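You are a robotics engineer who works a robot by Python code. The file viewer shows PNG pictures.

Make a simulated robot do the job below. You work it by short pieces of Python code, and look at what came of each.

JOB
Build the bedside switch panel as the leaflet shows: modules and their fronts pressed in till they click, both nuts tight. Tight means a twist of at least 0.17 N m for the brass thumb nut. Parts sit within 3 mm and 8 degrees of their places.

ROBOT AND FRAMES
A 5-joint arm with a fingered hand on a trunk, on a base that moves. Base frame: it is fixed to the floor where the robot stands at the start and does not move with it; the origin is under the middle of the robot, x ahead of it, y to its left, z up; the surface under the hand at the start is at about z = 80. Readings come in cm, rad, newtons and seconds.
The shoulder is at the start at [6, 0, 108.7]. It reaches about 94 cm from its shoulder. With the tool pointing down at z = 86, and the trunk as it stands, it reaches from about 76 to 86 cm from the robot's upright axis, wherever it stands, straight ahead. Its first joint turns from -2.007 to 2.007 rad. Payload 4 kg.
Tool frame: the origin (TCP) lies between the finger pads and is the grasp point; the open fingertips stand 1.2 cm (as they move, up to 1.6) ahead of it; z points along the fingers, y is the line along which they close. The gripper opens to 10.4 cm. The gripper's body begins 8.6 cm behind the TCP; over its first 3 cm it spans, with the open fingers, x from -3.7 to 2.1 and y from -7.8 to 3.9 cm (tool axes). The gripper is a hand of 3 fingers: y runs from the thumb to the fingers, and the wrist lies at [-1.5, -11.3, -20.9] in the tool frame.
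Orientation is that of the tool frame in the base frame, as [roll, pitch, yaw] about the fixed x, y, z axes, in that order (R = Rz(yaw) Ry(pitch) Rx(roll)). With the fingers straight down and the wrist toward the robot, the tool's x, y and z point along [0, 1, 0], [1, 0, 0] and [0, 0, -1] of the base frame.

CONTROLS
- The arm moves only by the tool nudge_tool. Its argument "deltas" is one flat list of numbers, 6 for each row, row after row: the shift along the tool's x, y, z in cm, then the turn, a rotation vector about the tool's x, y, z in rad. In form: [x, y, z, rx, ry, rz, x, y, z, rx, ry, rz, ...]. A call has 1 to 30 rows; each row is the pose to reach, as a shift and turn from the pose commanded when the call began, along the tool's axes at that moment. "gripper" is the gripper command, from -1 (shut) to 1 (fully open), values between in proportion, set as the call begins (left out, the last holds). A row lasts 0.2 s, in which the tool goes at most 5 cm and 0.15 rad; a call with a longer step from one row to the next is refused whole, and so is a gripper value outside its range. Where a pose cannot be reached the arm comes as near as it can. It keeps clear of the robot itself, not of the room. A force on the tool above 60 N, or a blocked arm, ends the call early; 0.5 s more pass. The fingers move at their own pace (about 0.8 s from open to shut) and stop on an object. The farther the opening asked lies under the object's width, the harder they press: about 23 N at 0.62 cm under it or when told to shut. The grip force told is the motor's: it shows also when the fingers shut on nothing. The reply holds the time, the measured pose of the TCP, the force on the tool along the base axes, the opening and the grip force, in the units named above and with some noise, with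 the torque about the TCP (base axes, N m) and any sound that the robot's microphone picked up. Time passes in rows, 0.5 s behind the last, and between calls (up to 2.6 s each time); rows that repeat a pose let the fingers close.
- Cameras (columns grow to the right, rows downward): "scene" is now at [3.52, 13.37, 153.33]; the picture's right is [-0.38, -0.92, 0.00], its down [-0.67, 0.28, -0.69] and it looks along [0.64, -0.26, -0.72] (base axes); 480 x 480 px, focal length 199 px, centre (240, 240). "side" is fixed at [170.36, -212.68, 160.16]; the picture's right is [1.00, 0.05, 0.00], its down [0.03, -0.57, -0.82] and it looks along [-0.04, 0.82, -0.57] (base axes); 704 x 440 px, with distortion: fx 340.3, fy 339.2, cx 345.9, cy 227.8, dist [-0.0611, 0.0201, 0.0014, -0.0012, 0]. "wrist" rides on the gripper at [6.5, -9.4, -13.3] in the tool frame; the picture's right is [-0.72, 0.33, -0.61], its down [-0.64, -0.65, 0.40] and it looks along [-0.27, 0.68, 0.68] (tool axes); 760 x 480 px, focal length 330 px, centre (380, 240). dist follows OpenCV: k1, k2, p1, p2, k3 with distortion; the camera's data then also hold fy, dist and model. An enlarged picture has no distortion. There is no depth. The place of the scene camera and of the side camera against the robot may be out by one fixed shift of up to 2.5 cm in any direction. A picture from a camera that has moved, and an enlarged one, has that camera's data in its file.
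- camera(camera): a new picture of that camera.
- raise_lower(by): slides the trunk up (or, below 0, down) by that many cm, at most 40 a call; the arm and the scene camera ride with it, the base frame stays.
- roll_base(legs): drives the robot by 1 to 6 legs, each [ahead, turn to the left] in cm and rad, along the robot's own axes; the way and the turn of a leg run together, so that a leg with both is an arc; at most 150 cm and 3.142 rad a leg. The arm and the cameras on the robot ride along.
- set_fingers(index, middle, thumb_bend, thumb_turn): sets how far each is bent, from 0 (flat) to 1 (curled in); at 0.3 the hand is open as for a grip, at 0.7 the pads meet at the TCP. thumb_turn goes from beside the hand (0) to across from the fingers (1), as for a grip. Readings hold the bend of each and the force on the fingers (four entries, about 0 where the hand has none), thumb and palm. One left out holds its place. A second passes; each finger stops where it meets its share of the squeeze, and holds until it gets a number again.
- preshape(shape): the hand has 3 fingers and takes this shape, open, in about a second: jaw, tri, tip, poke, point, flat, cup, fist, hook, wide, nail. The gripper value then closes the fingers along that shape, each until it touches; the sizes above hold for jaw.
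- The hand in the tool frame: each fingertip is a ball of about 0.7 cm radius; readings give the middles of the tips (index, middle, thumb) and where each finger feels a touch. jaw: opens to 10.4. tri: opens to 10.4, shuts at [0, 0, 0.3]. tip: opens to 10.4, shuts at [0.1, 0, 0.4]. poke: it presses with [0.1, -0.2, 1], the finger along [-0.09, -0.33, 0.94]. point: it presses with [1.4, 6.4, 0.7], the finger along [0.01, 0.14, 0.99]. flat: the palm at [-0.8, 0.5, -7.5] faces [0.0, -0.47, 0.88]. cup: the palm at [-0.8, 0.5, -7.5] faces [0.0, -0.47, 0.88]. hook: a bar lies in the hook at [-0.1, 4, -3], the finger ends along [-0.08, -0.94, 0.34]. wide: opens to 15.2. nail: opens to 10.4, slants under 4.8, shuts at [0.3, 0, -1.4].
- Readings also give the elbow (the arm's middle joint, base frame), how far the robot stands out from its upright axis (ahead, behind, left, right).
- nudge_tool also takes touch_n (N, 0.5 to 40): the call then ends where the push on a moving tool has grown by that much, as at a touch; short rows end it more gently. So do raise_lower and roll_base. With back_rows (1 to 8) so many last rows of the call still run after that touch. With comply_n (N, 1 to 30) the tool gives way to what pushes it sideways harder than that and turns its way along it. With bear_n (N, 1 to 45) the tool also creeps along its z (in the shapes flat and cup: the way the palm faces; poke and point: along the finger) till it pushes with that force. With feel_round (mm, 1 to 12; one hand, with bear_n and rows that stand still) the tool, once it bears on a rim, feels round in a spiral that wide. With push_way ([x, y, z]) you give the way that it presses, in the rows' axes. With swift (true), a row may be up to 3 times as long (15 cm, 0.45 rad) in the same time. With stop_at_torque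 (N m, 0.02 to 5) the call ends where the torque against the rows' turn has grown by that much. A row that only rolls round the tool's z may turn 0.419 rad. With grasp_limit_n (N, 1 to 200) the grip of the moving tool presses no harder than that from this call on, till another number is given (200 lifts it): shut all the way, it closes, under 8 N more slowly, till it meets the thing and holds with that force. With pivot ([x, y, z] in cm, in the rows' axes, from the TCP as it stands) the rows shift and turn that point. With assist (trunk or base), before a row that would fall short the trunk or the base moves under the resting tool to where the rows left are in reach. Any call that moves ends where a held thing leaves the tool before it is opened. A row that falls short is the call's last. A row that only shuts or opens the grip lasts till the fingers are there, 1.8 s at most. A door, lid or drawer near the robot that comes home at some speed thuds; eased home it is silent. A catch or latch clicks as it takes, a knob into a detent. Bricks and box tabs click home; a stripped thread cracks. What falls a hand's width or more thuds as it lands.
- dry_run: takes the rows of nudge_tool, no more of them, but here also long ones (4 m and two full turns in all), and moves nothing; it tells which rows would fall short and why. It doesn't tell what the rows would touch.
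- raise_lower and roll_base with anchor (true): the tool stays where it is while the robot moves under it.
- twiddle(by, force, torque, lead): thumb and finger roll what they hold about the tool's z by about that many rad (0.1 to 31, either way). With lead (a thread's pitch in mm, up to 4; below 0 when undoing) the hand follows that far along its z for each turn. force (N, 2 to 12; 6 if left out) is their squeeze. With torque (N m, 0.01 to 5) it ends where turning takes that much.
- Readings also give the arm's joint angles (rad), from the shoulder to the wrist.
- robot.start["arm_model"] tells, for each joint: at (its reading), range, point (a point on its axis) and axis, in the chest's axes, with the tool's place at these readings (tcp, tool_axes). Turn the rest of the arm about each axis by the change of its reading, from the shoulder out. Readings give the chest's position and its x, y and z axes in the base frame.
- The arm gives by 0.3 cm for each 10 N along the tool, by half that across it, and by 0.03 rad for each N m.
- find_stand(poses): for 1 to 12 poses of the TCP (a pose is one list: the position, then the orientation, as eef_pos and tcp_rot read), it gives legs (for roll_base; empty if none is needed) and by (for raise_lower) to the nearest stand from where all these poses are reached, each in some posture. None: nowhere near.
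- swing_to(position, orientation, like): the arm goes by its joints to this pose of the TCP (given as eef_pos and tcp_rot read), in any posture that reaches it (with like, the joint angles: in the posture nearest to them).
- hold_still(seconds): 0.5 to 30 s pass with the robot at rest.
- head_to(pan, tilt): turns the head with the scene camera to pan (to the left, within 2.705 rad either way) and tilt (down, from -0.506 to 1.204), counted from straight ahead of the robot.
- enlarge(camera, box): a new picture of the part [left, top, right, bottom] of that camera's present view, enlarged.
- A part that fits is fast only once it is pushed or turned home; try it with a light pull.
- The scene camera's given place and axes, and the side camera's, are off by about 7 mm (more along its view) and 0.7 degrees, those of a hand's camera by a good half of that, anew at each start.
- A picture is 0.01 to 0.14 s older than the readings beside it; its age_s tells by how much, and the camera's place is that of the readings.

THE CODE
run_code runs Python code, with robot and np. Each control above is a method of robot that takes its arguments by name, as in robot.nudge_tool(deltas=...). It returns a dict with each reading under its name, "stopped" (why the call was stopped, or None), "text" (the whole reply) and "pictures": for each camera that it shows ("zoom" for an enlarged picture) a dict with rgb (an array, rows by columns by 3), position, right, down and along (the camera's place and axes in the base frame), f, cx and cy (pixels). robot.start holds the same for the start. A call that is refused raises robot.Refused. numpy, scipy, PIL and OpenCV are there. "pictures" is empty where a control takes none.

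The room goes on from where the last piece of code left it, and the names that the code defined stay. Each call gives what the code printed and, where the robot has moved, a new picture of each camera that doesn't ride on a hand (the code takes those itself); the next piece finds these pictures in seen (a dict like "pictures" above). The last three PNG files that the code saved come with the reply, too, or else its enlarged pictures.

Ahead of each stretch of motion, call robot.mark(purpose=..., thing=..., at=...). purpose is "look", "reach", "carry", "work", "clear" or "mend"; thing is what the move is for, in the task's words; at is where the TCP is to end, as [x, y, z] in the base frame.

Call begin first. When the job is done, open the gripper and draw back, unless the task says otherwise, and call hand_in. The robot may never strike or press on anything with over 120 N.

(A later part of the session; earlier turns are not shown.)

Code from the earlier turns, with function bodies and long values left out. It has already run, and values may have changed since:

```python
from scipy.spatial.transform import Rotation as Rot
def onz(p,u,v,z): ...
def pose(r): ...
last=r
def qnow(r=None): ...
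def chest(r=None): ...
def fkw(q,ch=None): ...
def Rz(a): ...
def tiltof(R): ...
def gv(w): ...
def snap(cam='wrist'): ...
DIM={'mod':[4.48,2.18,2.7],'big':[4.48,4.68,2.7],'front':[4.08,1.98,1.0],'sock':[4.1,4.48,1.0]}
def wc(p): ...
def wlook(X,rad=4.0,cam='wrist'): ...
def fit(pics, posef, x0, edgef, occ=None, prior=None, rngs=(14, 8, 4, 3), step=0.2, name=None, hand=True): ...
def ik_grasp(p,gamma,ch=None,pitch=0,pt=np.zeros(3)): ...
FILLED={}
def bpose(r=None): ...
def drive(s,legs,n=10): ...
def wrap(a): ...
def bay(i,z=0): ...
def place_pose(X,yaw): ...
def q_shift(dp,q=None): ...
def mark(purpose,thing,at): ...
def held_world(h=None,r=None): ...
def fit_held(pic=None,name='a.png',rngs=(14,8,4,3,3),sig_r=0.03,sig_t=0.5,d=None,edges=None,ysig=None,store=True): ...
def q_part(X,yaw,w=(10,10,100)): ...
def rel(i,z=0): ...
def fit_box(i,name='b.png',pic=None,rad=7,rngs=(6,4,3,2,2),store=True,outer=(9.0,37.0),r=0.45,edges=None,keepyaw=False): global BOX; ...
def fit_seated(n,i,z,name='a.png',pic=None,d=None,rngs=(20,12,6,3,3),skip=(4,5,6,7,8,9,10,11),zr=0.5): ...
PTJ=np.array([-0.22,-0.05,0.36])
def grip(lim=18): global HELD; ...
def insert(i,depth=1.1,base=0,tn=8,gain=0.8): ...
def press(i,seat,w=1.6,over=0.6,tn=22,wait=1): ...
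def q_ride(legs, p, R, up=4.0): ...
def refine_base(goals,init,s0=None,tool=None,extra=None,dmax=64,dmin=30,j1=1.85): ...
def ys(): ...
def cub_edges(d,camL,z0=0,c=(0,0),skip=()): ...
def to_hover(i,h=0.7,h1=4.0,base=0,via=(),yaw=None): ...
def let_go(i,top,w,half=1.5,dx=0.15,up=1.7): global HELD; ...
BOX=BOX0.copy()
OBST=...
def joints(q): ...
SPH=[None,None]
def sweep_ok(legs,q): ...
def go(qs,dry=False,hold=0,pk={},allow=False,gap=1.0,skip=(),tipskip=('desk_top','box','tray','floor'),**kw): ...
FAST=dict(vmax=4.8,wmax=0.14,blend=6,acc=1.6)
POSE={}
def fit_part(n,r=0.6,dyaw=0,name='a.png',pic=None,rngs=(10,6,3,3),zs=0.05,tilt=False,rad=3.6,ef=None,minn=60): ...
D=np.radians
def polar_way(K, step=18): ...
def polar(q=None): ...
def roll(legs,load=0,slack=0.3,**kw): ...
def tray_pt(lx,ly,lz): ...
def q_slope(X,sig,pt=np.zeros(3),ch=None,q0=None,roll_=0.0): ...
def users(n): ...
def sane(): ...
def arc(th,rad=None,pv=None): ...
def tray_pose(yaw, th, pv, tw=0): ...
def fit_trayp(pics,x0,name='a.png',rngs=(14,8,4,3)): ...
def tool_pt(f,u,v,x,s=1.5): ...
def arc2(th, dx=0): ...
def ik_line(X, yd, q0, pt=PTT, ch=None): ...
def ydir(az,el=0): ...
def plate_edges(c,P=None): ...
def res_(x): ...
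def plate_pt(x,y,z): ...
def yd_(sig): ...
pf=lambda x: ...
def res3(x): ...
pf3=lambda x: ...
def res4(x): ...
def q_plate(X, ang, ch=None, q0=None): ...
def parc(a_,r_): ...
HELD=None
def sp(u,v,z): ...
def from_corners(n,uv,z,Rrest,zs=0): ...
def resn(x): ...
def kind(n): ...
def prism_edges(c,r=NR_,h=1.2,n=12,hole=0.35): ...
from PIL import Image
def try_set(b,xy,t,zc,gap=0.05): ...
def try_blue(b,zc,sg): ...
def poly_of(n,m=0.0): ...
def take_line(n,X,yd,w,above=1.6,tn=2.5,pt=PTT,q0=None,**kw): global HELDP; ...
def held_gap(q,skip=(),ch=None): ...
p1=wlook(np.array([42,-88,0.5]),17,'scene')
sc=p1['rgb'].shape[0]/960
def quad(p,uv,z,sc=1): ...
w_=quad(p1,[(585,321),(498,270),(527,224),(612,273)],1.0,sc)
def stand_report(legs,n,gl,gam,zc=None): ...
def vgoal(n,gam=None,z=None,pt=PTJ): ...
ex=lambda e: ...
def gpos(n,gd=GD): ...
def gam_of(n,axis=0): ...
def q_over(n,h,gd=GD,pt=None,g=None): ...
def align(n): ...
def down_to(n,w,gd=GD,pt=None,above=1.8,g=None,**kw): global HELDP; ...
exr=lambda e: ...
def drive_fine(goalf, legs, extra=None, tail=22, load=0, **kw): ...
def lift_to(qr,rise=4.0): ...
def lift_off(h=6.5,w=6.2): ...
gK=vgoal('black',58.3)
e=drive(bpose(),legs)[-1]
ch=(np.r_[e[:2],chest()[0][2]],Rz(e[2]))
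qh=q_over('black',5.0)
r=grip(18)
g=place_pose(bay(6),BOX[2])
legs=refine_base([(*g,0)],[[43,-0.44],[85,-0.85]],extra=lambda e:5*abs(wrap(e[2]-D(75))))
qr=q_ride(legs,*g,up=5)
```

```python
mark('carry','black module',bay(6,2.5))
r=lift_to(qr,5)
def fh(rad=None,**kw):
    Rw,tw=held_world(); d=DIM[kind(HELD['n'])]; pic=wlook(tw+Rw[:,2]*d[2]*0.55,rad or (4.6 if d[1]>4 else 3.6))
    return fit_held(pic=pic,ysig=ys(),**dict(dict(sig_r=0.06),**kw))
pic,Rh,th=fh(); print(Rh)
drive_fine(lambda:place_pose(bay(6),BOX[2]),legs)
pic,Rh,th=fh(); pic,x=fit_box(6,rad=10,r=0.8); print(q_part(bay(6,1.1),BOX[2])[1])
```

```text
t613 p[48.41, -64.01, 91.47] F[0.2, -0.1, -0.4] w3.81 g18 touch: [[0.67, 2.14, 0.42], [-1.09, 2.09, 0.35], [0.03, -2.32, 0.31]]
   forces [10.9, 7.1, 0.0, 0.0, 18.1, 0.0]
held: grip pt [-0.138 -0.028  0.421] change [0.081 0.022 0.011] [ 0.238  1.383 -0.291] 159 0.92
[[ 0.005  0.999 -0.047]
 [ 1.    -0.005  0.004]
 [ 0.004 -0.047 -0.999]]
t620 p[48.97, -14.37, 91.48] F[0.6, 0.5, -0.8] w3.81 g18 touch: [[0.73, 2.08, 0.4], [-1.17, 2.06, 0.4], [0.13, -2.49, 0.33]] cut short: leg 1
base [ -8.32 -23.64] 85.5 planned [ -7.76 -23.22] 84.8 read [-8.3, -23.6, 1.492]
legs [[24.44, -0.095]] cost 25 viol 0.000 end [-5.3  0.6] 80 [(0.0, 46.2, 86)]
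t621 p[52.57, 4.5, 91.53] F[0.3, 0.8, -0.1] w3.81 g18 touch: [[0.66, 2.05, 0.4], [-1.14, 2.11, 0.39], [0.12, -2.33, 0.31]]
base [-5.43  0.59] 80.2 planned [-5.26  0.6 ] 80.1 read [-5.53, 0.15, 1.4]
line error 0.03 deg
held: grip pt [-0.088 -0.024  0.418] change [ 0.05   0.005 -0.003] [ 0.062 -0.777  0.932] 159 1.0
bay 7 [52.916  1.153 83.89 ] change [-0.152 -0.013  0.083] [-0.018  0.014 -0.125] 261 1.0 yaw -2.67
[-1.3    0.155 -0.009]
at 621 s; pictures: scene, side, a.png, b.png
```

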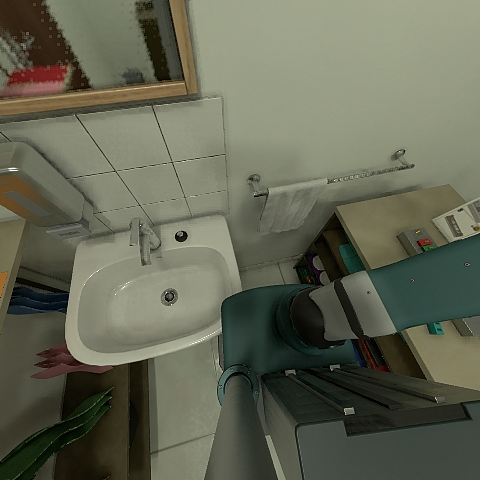

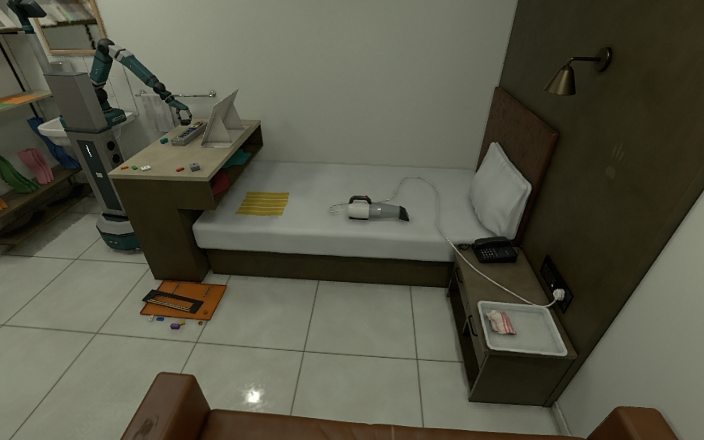

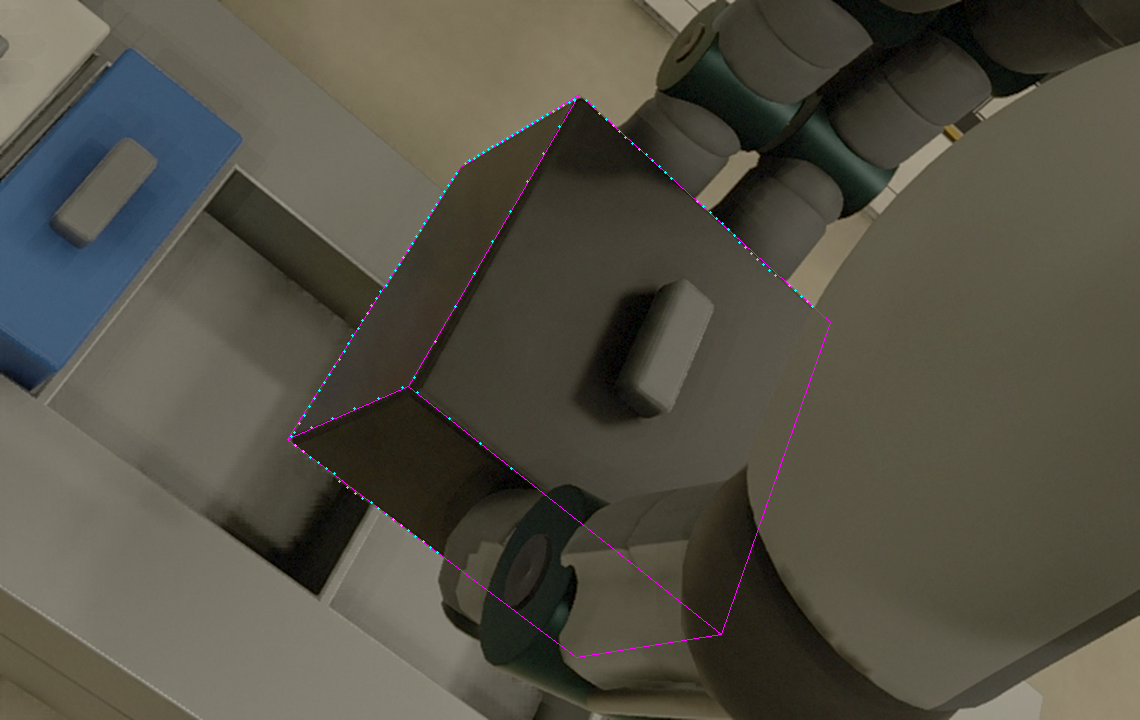

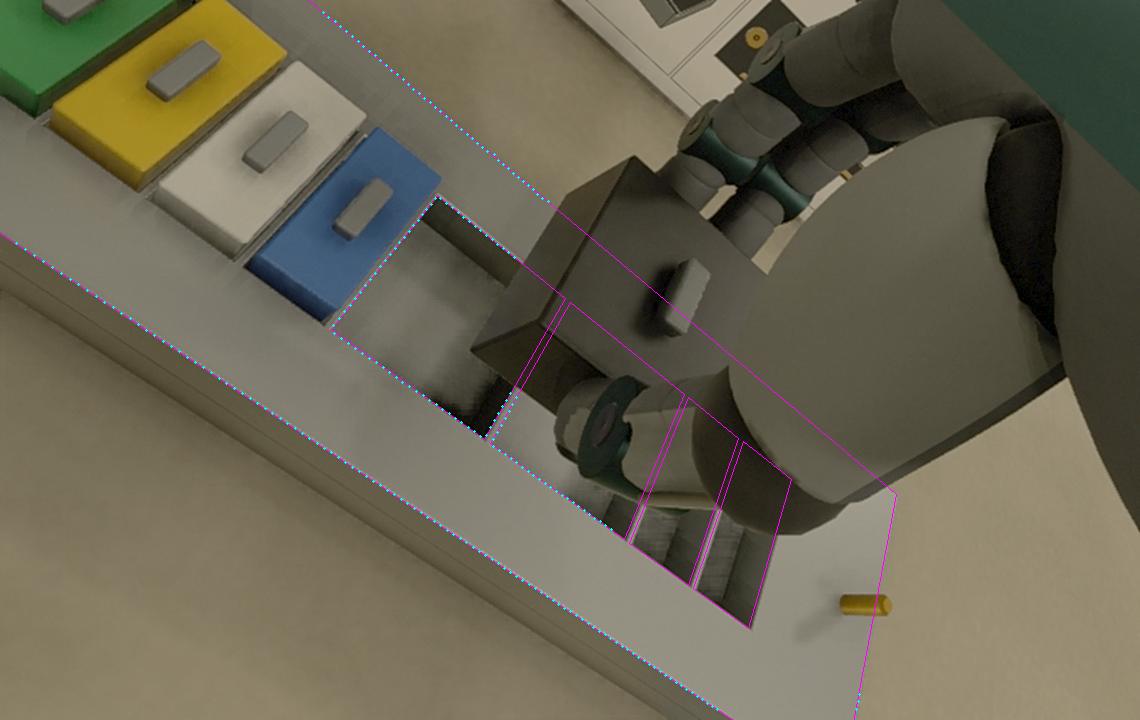

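```python
r=to_hover(6,h=0.6,h1=3.0)
pic,Rh,th=fh(); pic,x=fit_box(6,rad=9); print(rel(6))
```

```text
orientation error [-1.3    0.155 -0.009]
t623 p[52.86, 1.24, 87.27] F[0.6, 0.4, -0.4] w3.81 g18 touch: [[0.67, 2.09, 0.46], [-1.06, 2.17, 0.42], [0.15, -2.37, 0.3]]
held: grip pt [-0.085 -0.029  0.414] change [ 0.002 -0.005 -0.003] [-0.133  0.107  0.027] 160 0.99
bay 7 [52.872  1.222 83.923] change [-0.043  0.07   0.033] [-0.02  -0.01   0.139] 284 1.0 yaw -2.53
(array([-0.053, -0.144,  0.639]), array([-1.277,  0.273, -0.149]))
at 623 s; pictures: scene, side, a.png, b.png
```

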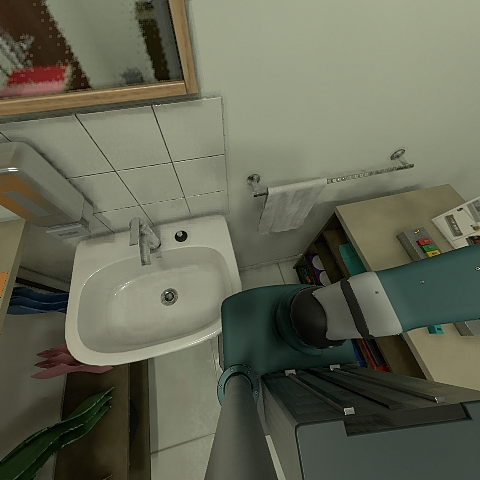

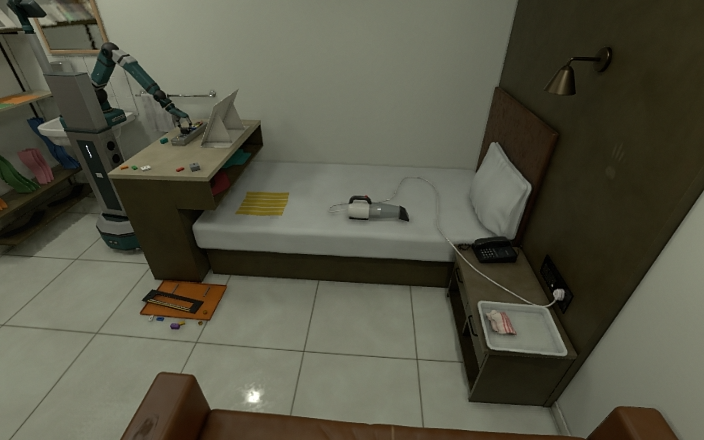

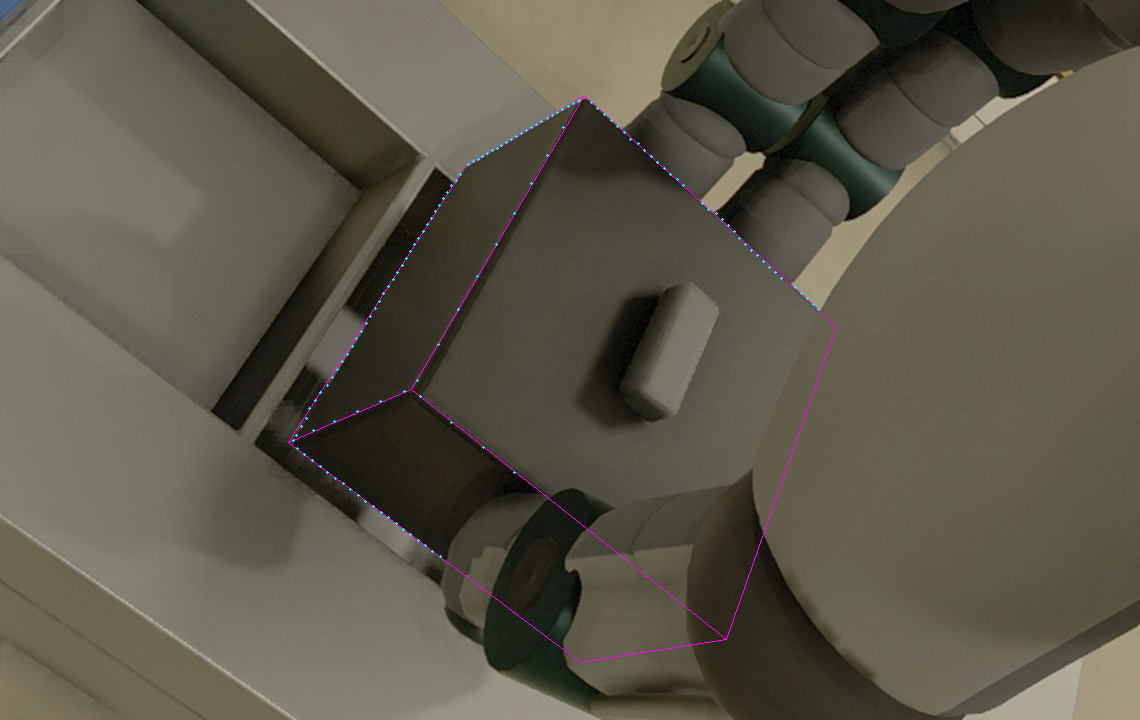

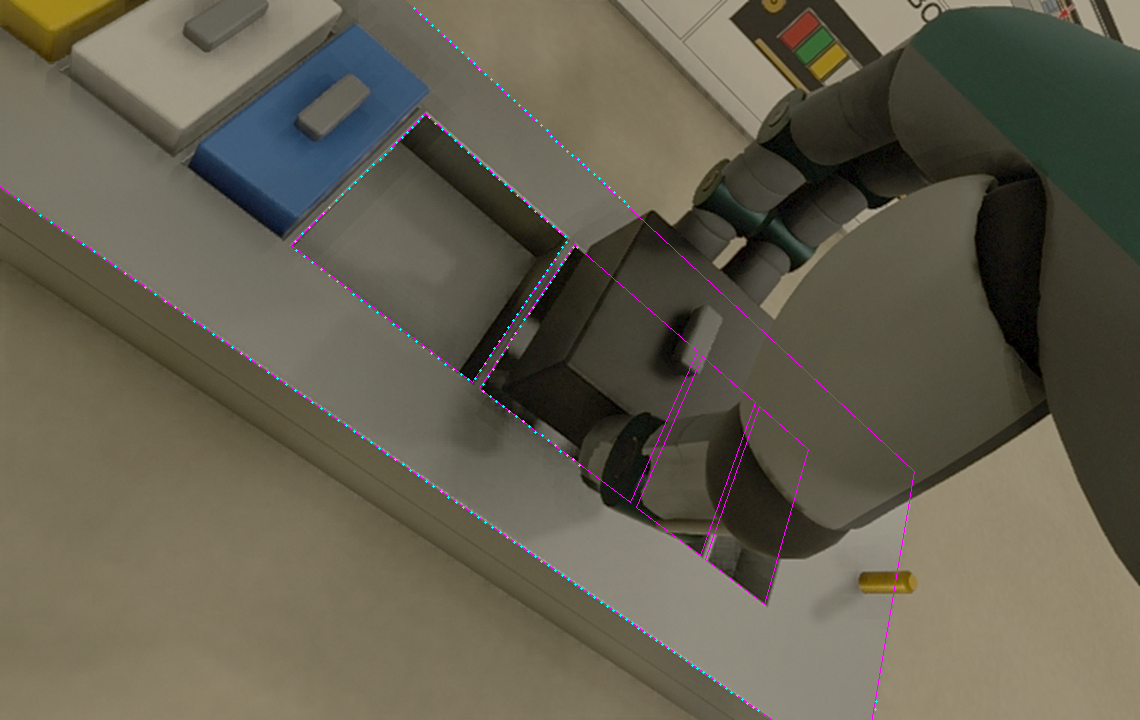

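```python
mark('work','black module',bay(6,1.4))
dep=insert(6,gain=.95); print(dep)
assert dep>0.7
r=let_go(6,2.7-dep,5.6)
r=press(6,0.95); print(r.get('heard'),r['stopped'])
```

```text
t624 p[52.99, 1.43, 86.15] F[0.9, -0.9, 0.6] w3.83 g18 touch: [[0.65, 2.0, 0.39], [-1.1, 2.13, 0.42], [0.0, -2.44, 0.31]] stopped: stopped in row 6: the force on the tool changed by as much as was asked; the commanded pose now lies on the ro
   sank 1.12 of 1.74
0.48077406076647844
Traceback (most recent call last):
  File "code252", line 3, in <module>
    assert dep>0.7
           ^^^^^^^
AssertionError
at 624 s; pictures: scene, side
```

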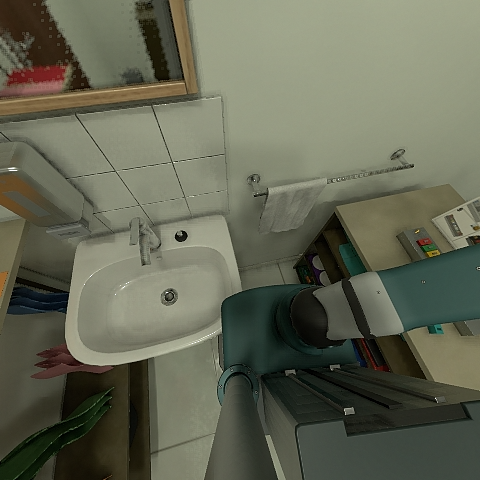

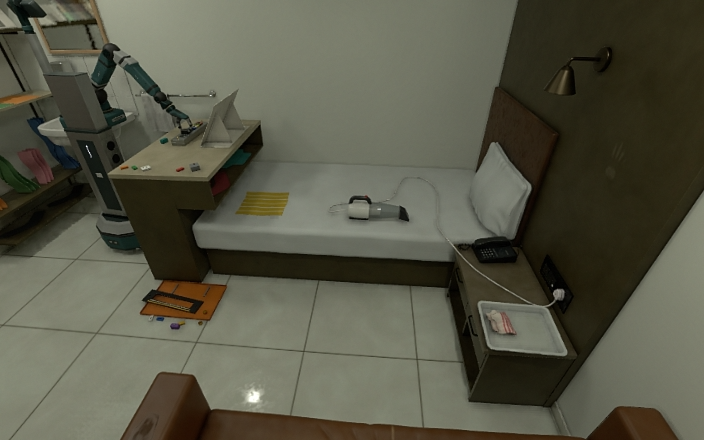

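```python
print(last['text'][:1200])
pic,Rh,th=fh(sig_r=0.15); pic,x=fit_box(6,rad=9); print(rel(6))
p=wlook(bay(6,0.3)+[-0.5,1.5,0],3.5); Image.fromarray(np.clip((p['rgb']/255.)**0.6*255*1.1,0,255).astype(np.uint8)).resize((1520,960)).save('c.png')
```

```text
clock: 624.3
eef_pos: [52.99, 1.43, 86.15]
tcp_rot: [-3.141, 0.056, 1.536]
contact_force: [0.9, -0.9, 0.6]
moment: [0.0, -0.01, 0.0]
width: 3.83
grasp_force: 17.9
shape: jaw
bend: [0.56, 0.56, 0.55, 1.0]
finger forces: [10.7, 6.9, 0.0, 0.0, 16.8, 0.0]
fingertips: [[0.61, 2.47, 0.41], [-1.09, 2.66, 0.37], [-0.01, -2.87, 0.35]]
touch: [[0.65, 2.0, 0.39], [-1.1, 2.13, 0.42], [0.0, -2.44, 0.31]]
joint angles: [1.508, 0.6, 0.0, 1.908, 0.0, -0.014, -0.093]
elbow: [17.62, 3.96, 133.6]
joints allow a turn about the tool's z of: [0.0, 0.0]
trunk travel left (down, up): [-59.0, 40.0]
robot x, y, heading: [-5.53, 0.14, 1.398]
stands out: [28.6, 28.6, 32.6, 63.8]
chest position: [-5.26, 0.52, 107.76]
chest axes: [[0.1716, 0.9852, 0.0001], [-0.9852, 0.1716, 0.0004], [0.0003, -0.0002, 1.0]]
head pan, tilt: [-0.098, 1.101]
stops so far: 2
stopped in row 6: the force on the tool changed by as much as was asked; the commanded pose now lies on the row's line, as far along as the tool got
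held: grip pt [-0.186  0.046  0.492] change [-0.101  0.075  0.078] [-0.672  0.353 -0.06 ] 153 0.84
bay 7 [52.927  1.254 83.796] change [ 0.055  0.032 -0.127] [-0.071  0.008  0.036] 289 0.98 yaw -2.49
(array([ 0.123, -0.066, -0.426]), array([-0.802, -0.505, -0.089]))
at 624 s; pictures: a.png, b.png, c.png
```

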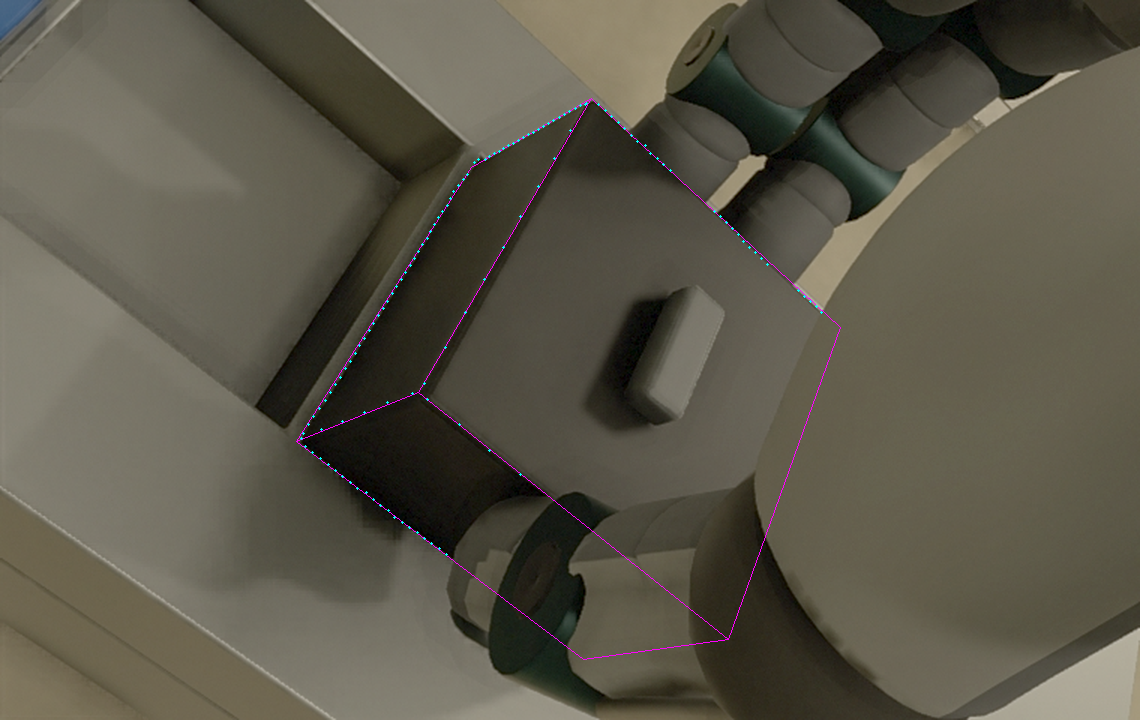

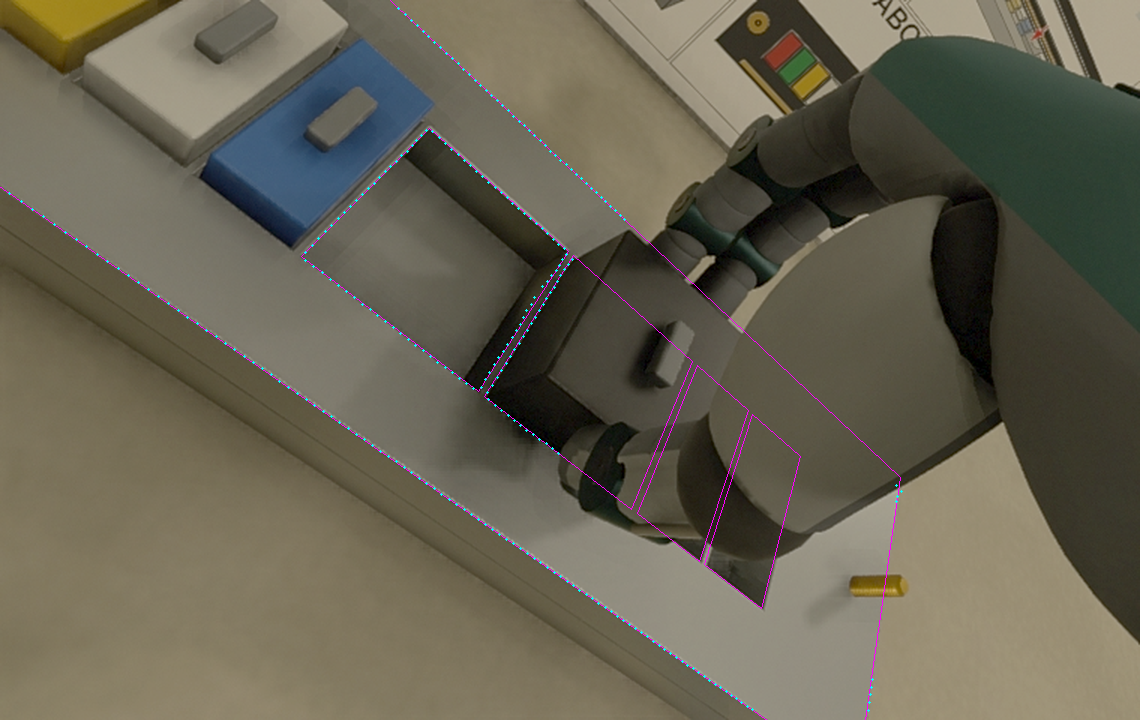

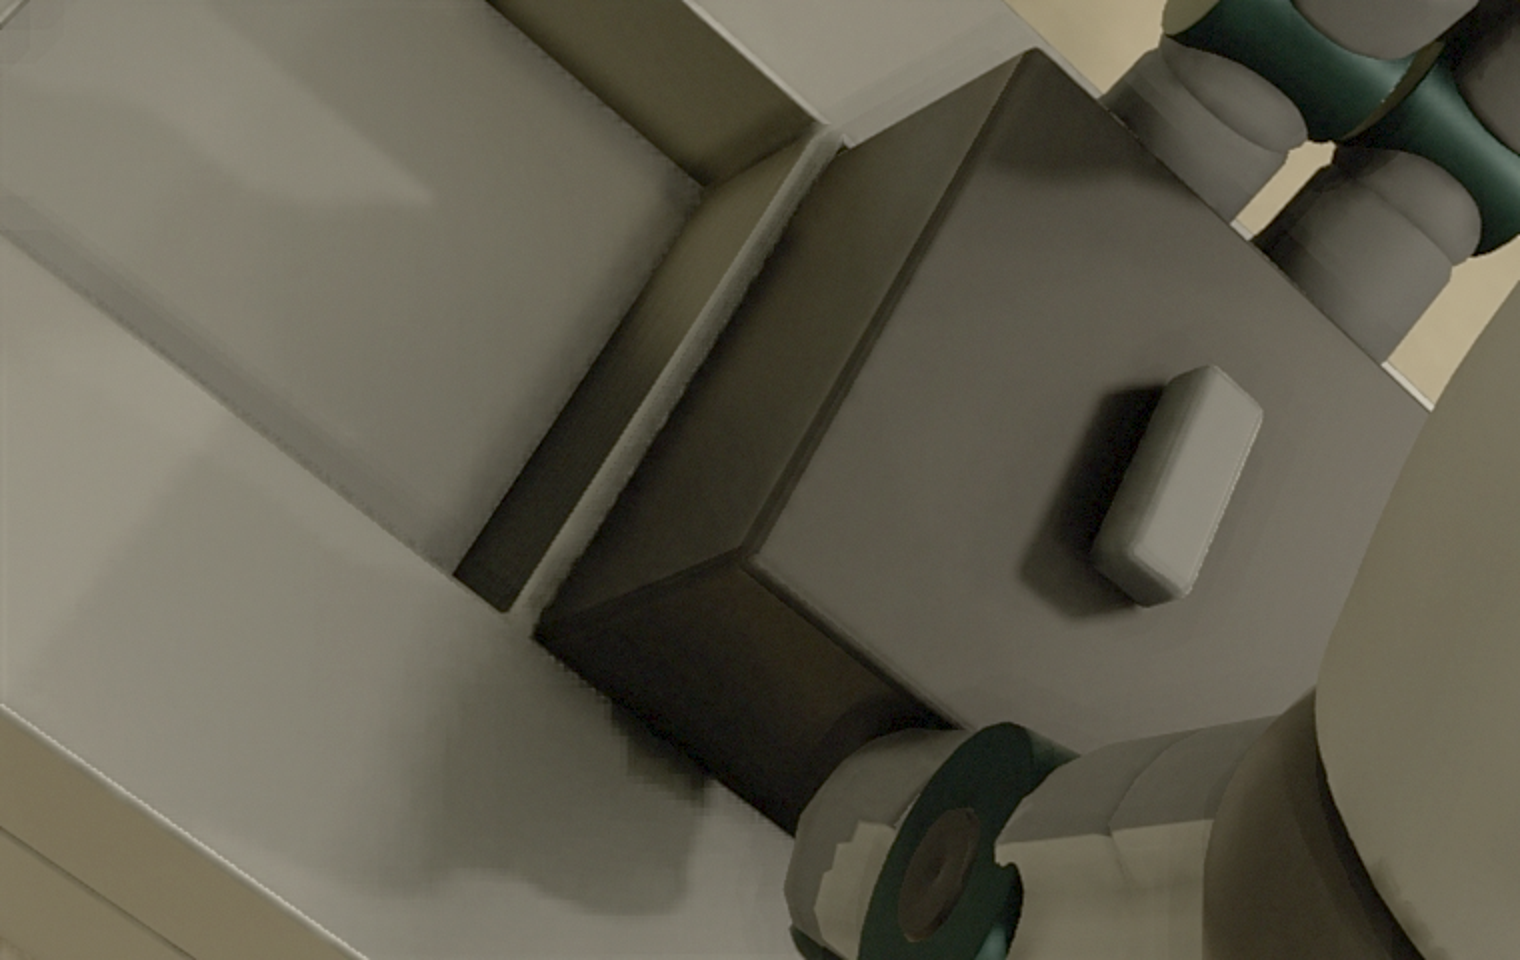

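```python
z0=pose(last)[0][2]
r=go([q_shift([0,0,-0.65])],touch_n=8,pk=dict(vmax=0.35,vend=0.2,acc=0.3,blend=0.1)); dep=0.48+z0-pose(last)[0][2]; print(dep)
assert dep>0.85
r=let_go(6,2.8-dep,5.6)
r=press(6,1.05); print(r.get('heard'),r['stopped'])
```

```text
t625 p[53.08, 1.44, 85.71] F[2.5, -1.4, 0.6] w3.83 g18 touch: [[0.54, 2.13, 0.46], [-1.16, 2.12, 0.48], [-0.03, -2.42, 0.29]]
0.9200000000000159
t626 p[53.18, 1.54, 87.34] F[-0.2, 0.3, -0.4] w5.51 g0
t630 p[53.08, 1.54, 86.23] F[1.4, -0.3, 7.1] w1.57 g0 touch: [[1.04, 1.38, 1.16], None, [0.33, -1.82, 1.18]] heard: snap stopped: stopped in row 9: the held thing left the tool; the commanded pose is now the measured one
   forces [0.9, 0.1, 0.1, 0.0, 6.0, 0.1]
snap stopped in row 9: the held thing left the tool; the commanded pose is now the measured one
at 630 s; pictures: scene, side
```

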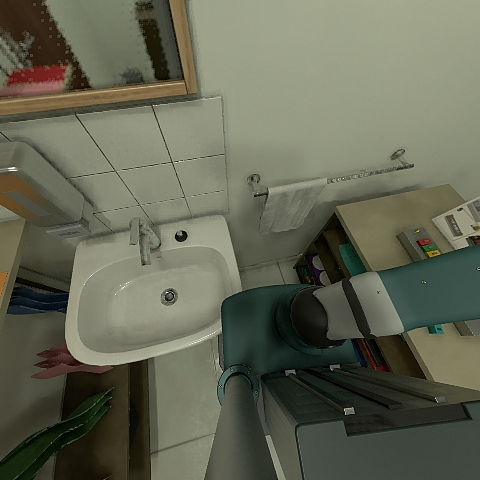

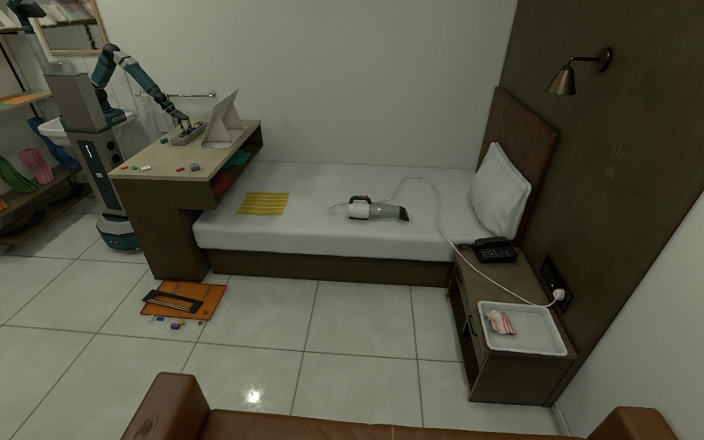

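```python
FILLED[6]=('black',1.0); mark('clear','black module',pose(last)[0]+[0,0,6])
r=lift_off(6)
pic,x=fit_box(6,rad=9,r=0.6); z=fit_seated('black',6,1.0); z=fit_seated('blue',4,1.0,name=None)
print(OBST['plate'],OBST['tray'])
gG=vgoal('grey',27)
for init in ([[-88,0.2],[0,-1.0]],[[-60,0.2],[-35,-0.9],[8,0]],[[-95,-0.3],[25,-0.5]]):
    SPH[1]=None; l=refine_base([(*gG,0.1)],init,tool=qnow(),dmax=68,dmin=40)
```

```text
t631 p[53.0, 1.6, 91.85] F[0.3, -0.3, -0.4] w6.12 g0
bay 7 [52.89   1.217 83.791] change [-0.037 -0.037 -0.004] [-0.012  0.004 -0.146] 296 1.0 yaw -2.64
black top above box 1.02 side offset 0.01 yaw 0.0 77 0.96
blue top above box 1.01 side offset -0.02 yaw 0.3 60 0.95
([(33.2, -73.5), (72, -80.2), (73.6, -70), (34.9, -63.3)], 0, 2.1) ([(38, -82.2), (83, -86), (84.5, -57), (39, -53)], 0, 1.5)
legs [[-80.18, 0.4174], [1.1, -1.6849]] cost 128 viol -0.192 end [ -2.  -78.1] 7 [(-6.3, 69.9, -13)]
legs [[-59.64, 0.4024], [-23.35, -0.7356], [6.42, -0.9436]] cost 119 viol -0.157 end [ -1.8 -77.8] 7 [(-6.4, 69.6, -14)]
legs [[-88.42, 0.2859], [12.62, -1.5409]] cost 134 viol -0.115 end [ -1.1 -78.4] 8 [(-5.8, 69.1, -13)]
at 631 s; pictures: scene, side, b.png, a.png
```

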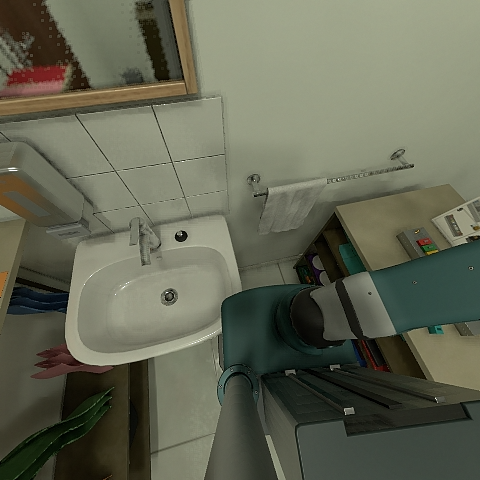

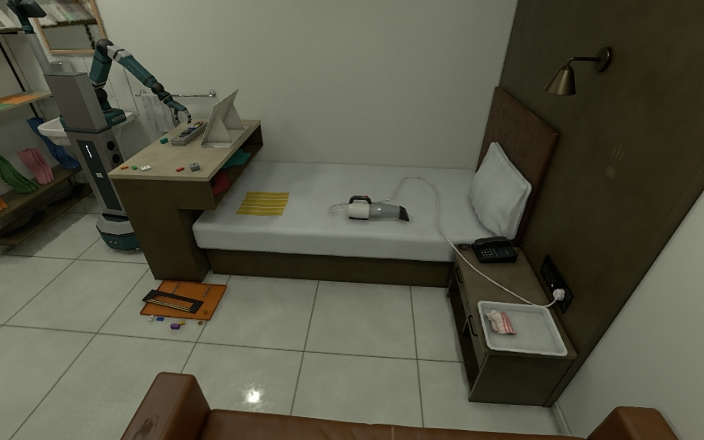

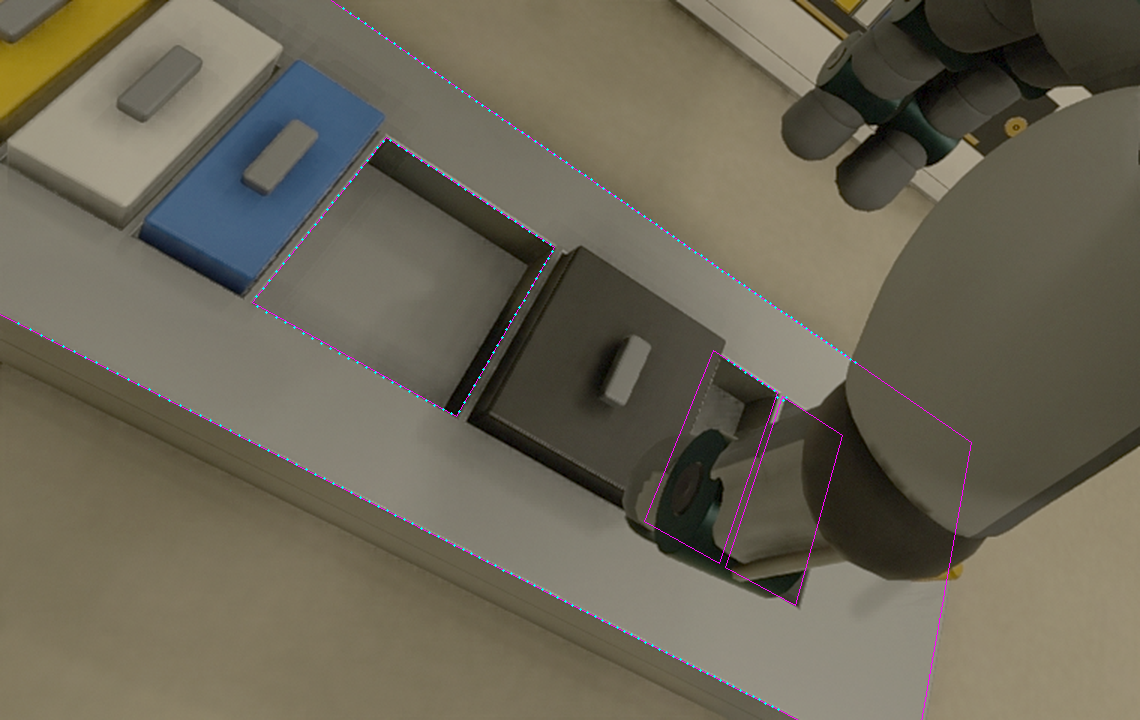

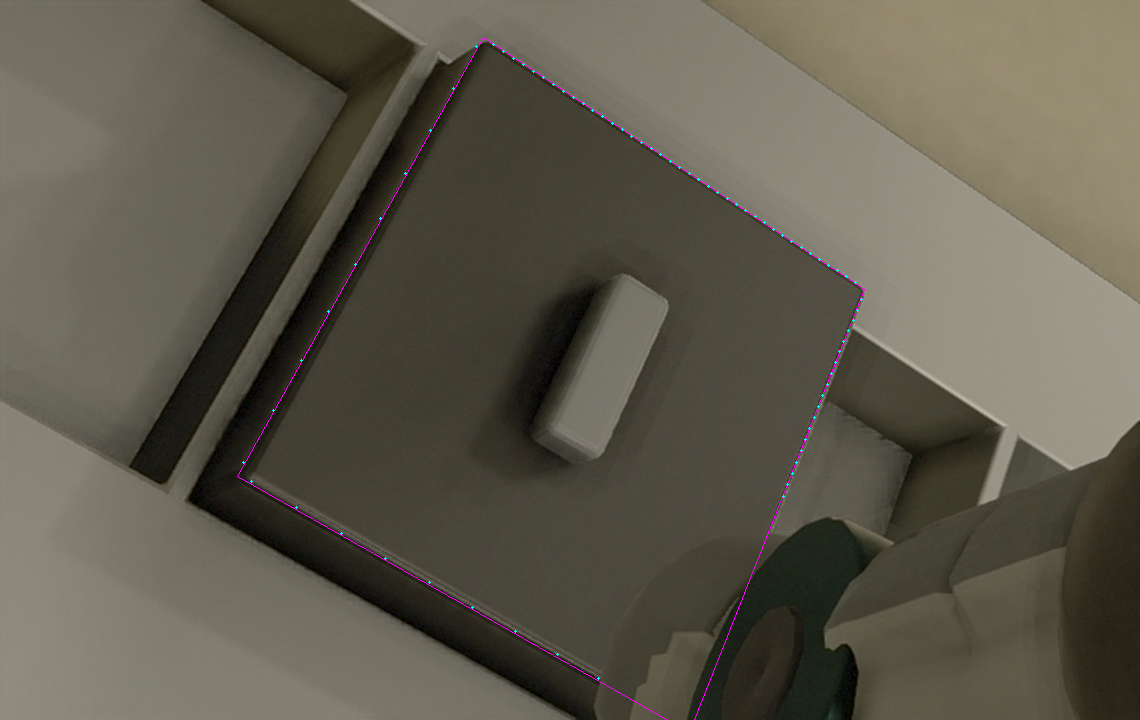

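```python
print('plate corner',onz(p1,88*sc,377*sc,1.9),onz(p1,0*sc,250*sc,1.9),'tray corner',onz(p1,338*sc,440*sc,1.2), 'white',w_[0])
pl=OBST['plate']; OBST['plate']=([(36.2,-73.5),(72,-80.2),(73.6,-70),(37.9,-63.3)],0,2.1); tr=OBST['tray']
for init in ([[-80,0.42],[1,-1.4]],[[-88.42, 0.2859], [12.62, -1.3]],[[-60,0.4],[-25,-0.7],[6,-0.7]]):
    SPH[1]=None; l=refine_base([(*gG,0.08)],init,tool=qnow(),dmax=68,dmin=40)
OBST['plate']=pl
```

```text
plate corner [ 33.989 -72.547   1.9  ] [ 35.112 -66.123   1.9  ] tray corner [ 37.58  -82.109   1.2  ] white [ 46.422 -85.066   1.   ]
legs [[-83.93, 0.5162], [-0.0, -1.2743]] cost 121 viol -0.000 end [  1.7 -82.1] 37 [(-4.6, 68.0, 14)]
legs [[-83.93, 0.5162], [0.0, -1.2743]] cost 121 viol -0.000 end [  1.7 -82.1] 37 [(-4.6, 68.0, 14)]
legs [[-71.3, 0.4827], [-15.01, -0.5463], [3.13, -0.6944]] cost 114 viol -0.000 end [  1.7 -82.1] 37 [(-4.6, 68.0, 14)]
at 631 s; pictures: none, as the robot has not moved
```

```python
OBST['plate']=([(33.9,-72.7),(72.4,-79.7),(74.1,-69.9),(35.7,-62.9)],0,2.1)
mark('reach','grey module',gpos('grey'))
legs=[[-83.93,0.5162],[0,-1.2743]]
r=roll(legs,slack=2.5)
qh=q_over('grey',5.5); print(qh.round(2),tiltof(fkw(qh)[1]))
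W=polar_way([polar(),[polar(qh)[0]-8,70,91,0]])+[qh]
r=go(W,pk=dict(FAST,vend=0.8),gripper=gv(6.2))
p=fit_part('grey',r=1.2,dyaw=6,rad=4.4)
Image.fromarray(snap()['rgb']).save('b.png')
```

```text
t639 p[44.9, -121.75, 91.77] F[-0.1, 0.1, 0.5] w6.12 g0
base [  1.6 -82.5] 36.9 planned [  1.65 -82.09] 36.7 read [1.7, -82.36, 0.639]
[ 0.23  1.21  0.65  0.63 -0.08] -2.6226846336378147
t645 p[78.77, -46.03, 88.26] F[0.0, 0.2, 0.2] w6.12 g0
grey centre [ 78.279 -44.994  81.179] moved [-0.521  1.306 -0.221] turn [9.2] x axis az 36.2 248 0.99
at 645 s; pictures: scene, side, a.png, b.png
```

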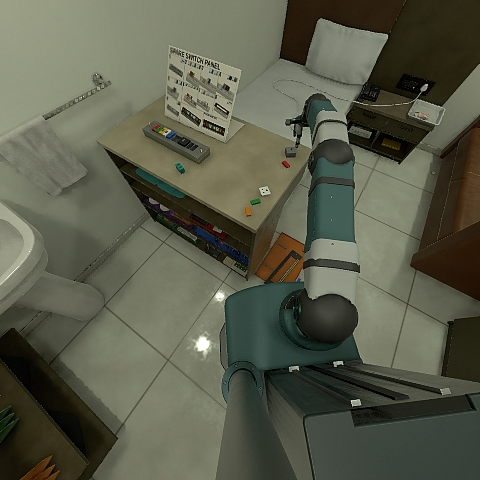

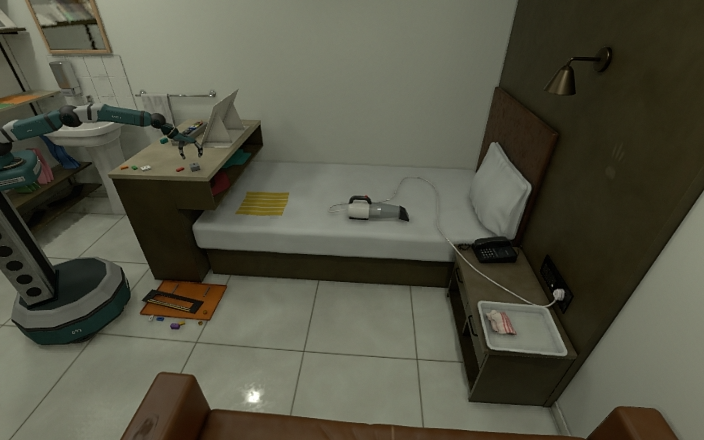

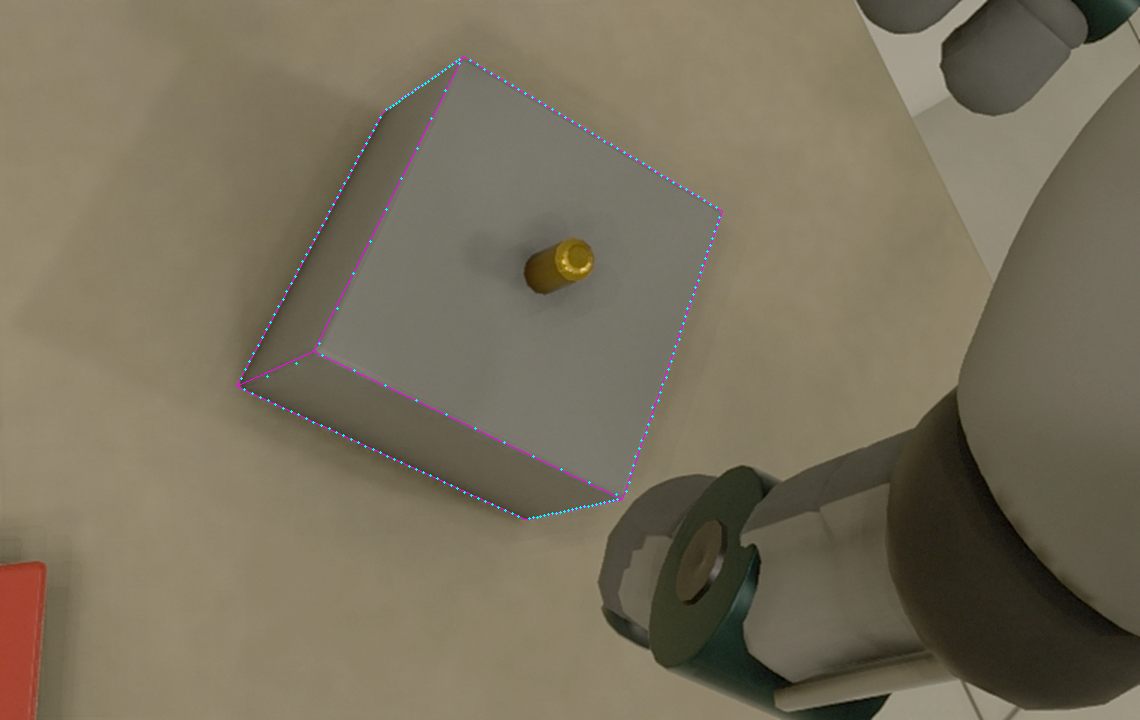

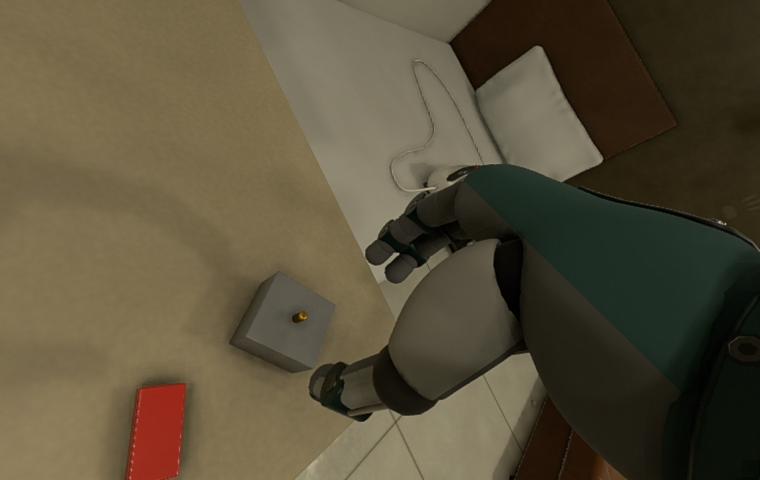

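```python
cam=wc(p); R0,t0=POSE['grey']
def posef(x): return Rot.from_rotvec(x[3:6]).as_matrix()@R0,t0+x[:3]
for d in ([4.48,4.68,2.8],[4.68,4.48,2.8]):
    x,info=fit([(p,cam)],posef,np.zeros(6),lambda c:cub_edges(d,c),prior=lambda x:np.repeat(x[3:5]/0.01,4),rngs=(10,6,3,3),step=0.12); print(d,x.round(3),info['n'],info['inl'])
top=t0+[0,0,2.8]; print('shaft foot',R0.T@(onz(cam,543/1.5,274/1.5,top[2])-top))
for h in (0.9,1.0,1.1,1.2,1.3): print(h,R0.T@(onz(cam,575/1.5,257/1.5,top[2]+h)-top))
align('grey'); print(q_over('grey',0),tiltof(fkw(q_over('grey',0))[1]))
```

```text
[4.48, 4.68, 2.8] [-0.    -0.002 -0.015 -0.     0.006  0.   ] 230 0.99
[4.68, 4.48, 2.8] [-0.229  0.152  0.718 -0.    -0.005 -0.001] 176 0.92
shaft foot [ 0.007 -0.019  0.   ]
0.9 [ 0.049 -0.004  0.9  ]
1.0 [0.005 0.036 1.   ]
1.1 [-0.039  0.076  1.1  ]
1.2 [-0.083  0.116  1.2  ]
1.3 [-0.127  0.155  1.3  ]
[ 0.208  1.3    0.654  0.527 -0.246] -8.575568389547568
at 645 s; pictures: none, as the robot has not moved
```

```python
r=down_to('grey',6.2,gap=0.5,above=2.2)
r=grip(16); print(r['fingertips']); POSE.pop('grey')
g=place_pose(bay(5),BOX[2])
for init in ([[0,1.1],[95,-0.4]],[[30,1.2],[70,-0.5]]):
    SPH[1]=None; legs=refine_base([(*g,0)],init,extra=lambda e:5*abs(wrap(e[2]-D(75))))
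    if legs: qr=q_ride(legs,*g,up=5.5); print(qr.round(2),sweep_ok(legs,qr))
```

```text
tilt -8.6
t646 p[78.23, -44.76, 82.42] F[-0.2, 0.5, -0.7] w6.12 g0
   miss [ 0.07 -0.01 -0.03] [[0.65, 3.82, 0.36], [-1.15, 3.83, 0.41], [0.03, -3.88, 0.29]]
t648 p[78.22, -44.76, 82.43] F[0.21, 0.04, 0.15] w3.91 g16 touch: [[0.59, 2.21, 0.38], [-1.18, 2.11, 0.34], [0.07, -2.4, 0.3]]
   forces [9.8, 5.8, 0.0, 0.0, 15.5, 0.0]
[[0.5, 2.55, 0.43], [-1.1, 2.63, 0.44], [-0.01, -2.76, 0.33]]
legs [[-4.3, 1.1241], [99.44, -0.4295]] cost 132 viol -0.000 end [ 1.9 12.3] 77 [(0.0, 39.8, 91)]
[ 1.58  0.34  2.13  0.01 -0.25] True
legs [[30.0, 1.2], [69.38, -0.2968]] cost 116 viol -1.425 end [ 2.1 12.8] 89 [(-0.5, 41.0, 103)]
at 648 s; pictures: scene, side
```

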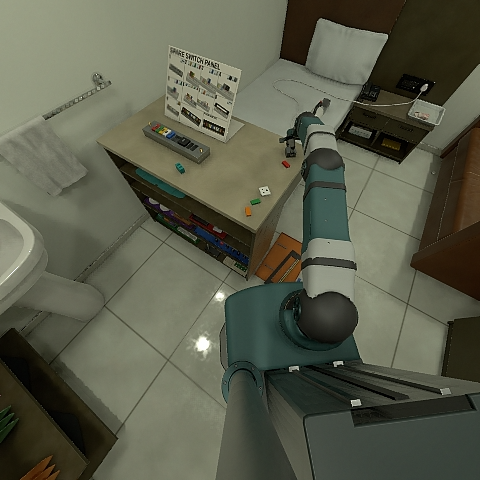

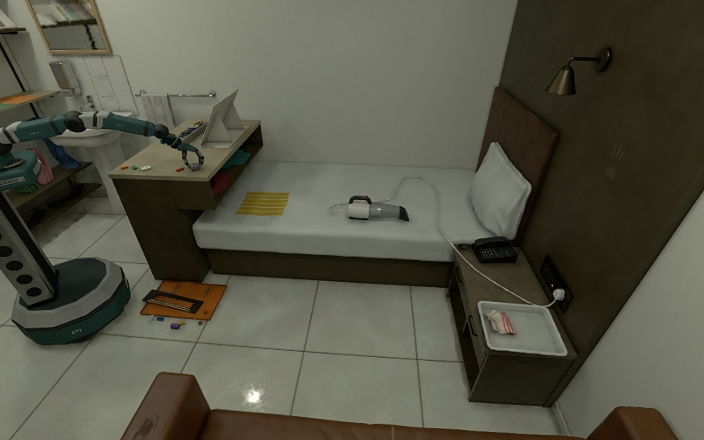

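```python
legs=[[-4.3,1.1241],[99.44,-0.4295]]; qr=q_ride(legs,*g,up=5.5)
mark('carry','grey module',bay(5,2.5))
q1=q_shift([0,0,5]); W=[q1]+polar_way([polar(q1),polar(qr)])[:-1]+[qr]
r=go(W,pk=dict(FAST,vend=0.8,blend=3)); assert r['width']>3 and np.linalg.norm(pose(r)[0]-fkw(qr)[0])<1.5
pic,Rh,th=fh(); print(Rh)
drive_fine(lambda:place_pose(bay(5),BOX[2]),legs)
pic,Rh,th=fh(); pic,x=fit_box(5,rad=10,r=0.8); print(q_part(bay(5,1.1),BOX[2])[1])
```

```text
t654 p[37.47, -119.9, 91.96] F[-0.4, 0.0, 0.2] w3.80 g16 touch: [[0.59, 2.04, 0.4], [-1.08, 2.07, 0.46], [0.08, -2.42, 0.29]]
held: grip pt [-0.256 -0.032  0.321] change [-0.043  0.018 -0.088] [ 0.259 -0.01   0.524] 156 1.0
[[-0.009  0.989 -0.149]
 [ 1.     0.01   0.003]
 [ 0.005 -0.149 -0.989]]
t661 p[48.61, -9.15, 91.95] F[-0.5, -0.1, 0.4] w3.70 g16 touch: [[0.59, 2.17, 0.46], [-1.09, 2.02, 0.46], [0.12, -2.39, 0.23]]
base [-3.16 -9.19] 83.3 planned [-2.13 -9.26] 82.2 read [-3.37, -9.03, 1.452]
legs [[21.62, -0.2172]] cost 24 viol 0.000 end [ 1.7 11.8] 71 [(0.0, 39.2, 84)]
t662 p[52.22, 1.07, 91.82] F[1.2, -0.2, -1.1] w3.73 g16 touch: [[0.61, 2.11, 0.41], [-1.06, 2.07, 0.48], [-0.06, -2.38, 0.34]]
base [ 1.66 12.13] 70.9 planned [ 1.66 11.84] 70.9 read [1.77, 12.18, 1.239]
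line error -0.41 deg
held: grip pt [-0.285 -0.069  0.292] change [-0.029 -0.037 -0.029] [-0.002  0.615 -0.395] 156 0.91
bay 6 [53.139  6.273 83.857] change [0.019 0.062 0.066] [ 0.015 -0.002  0.098] 294 0.99 yaw -2.54
[ 0.598 -0.14   0.004]
at 663 s; pictures: scene, side, a.png, b.png
```

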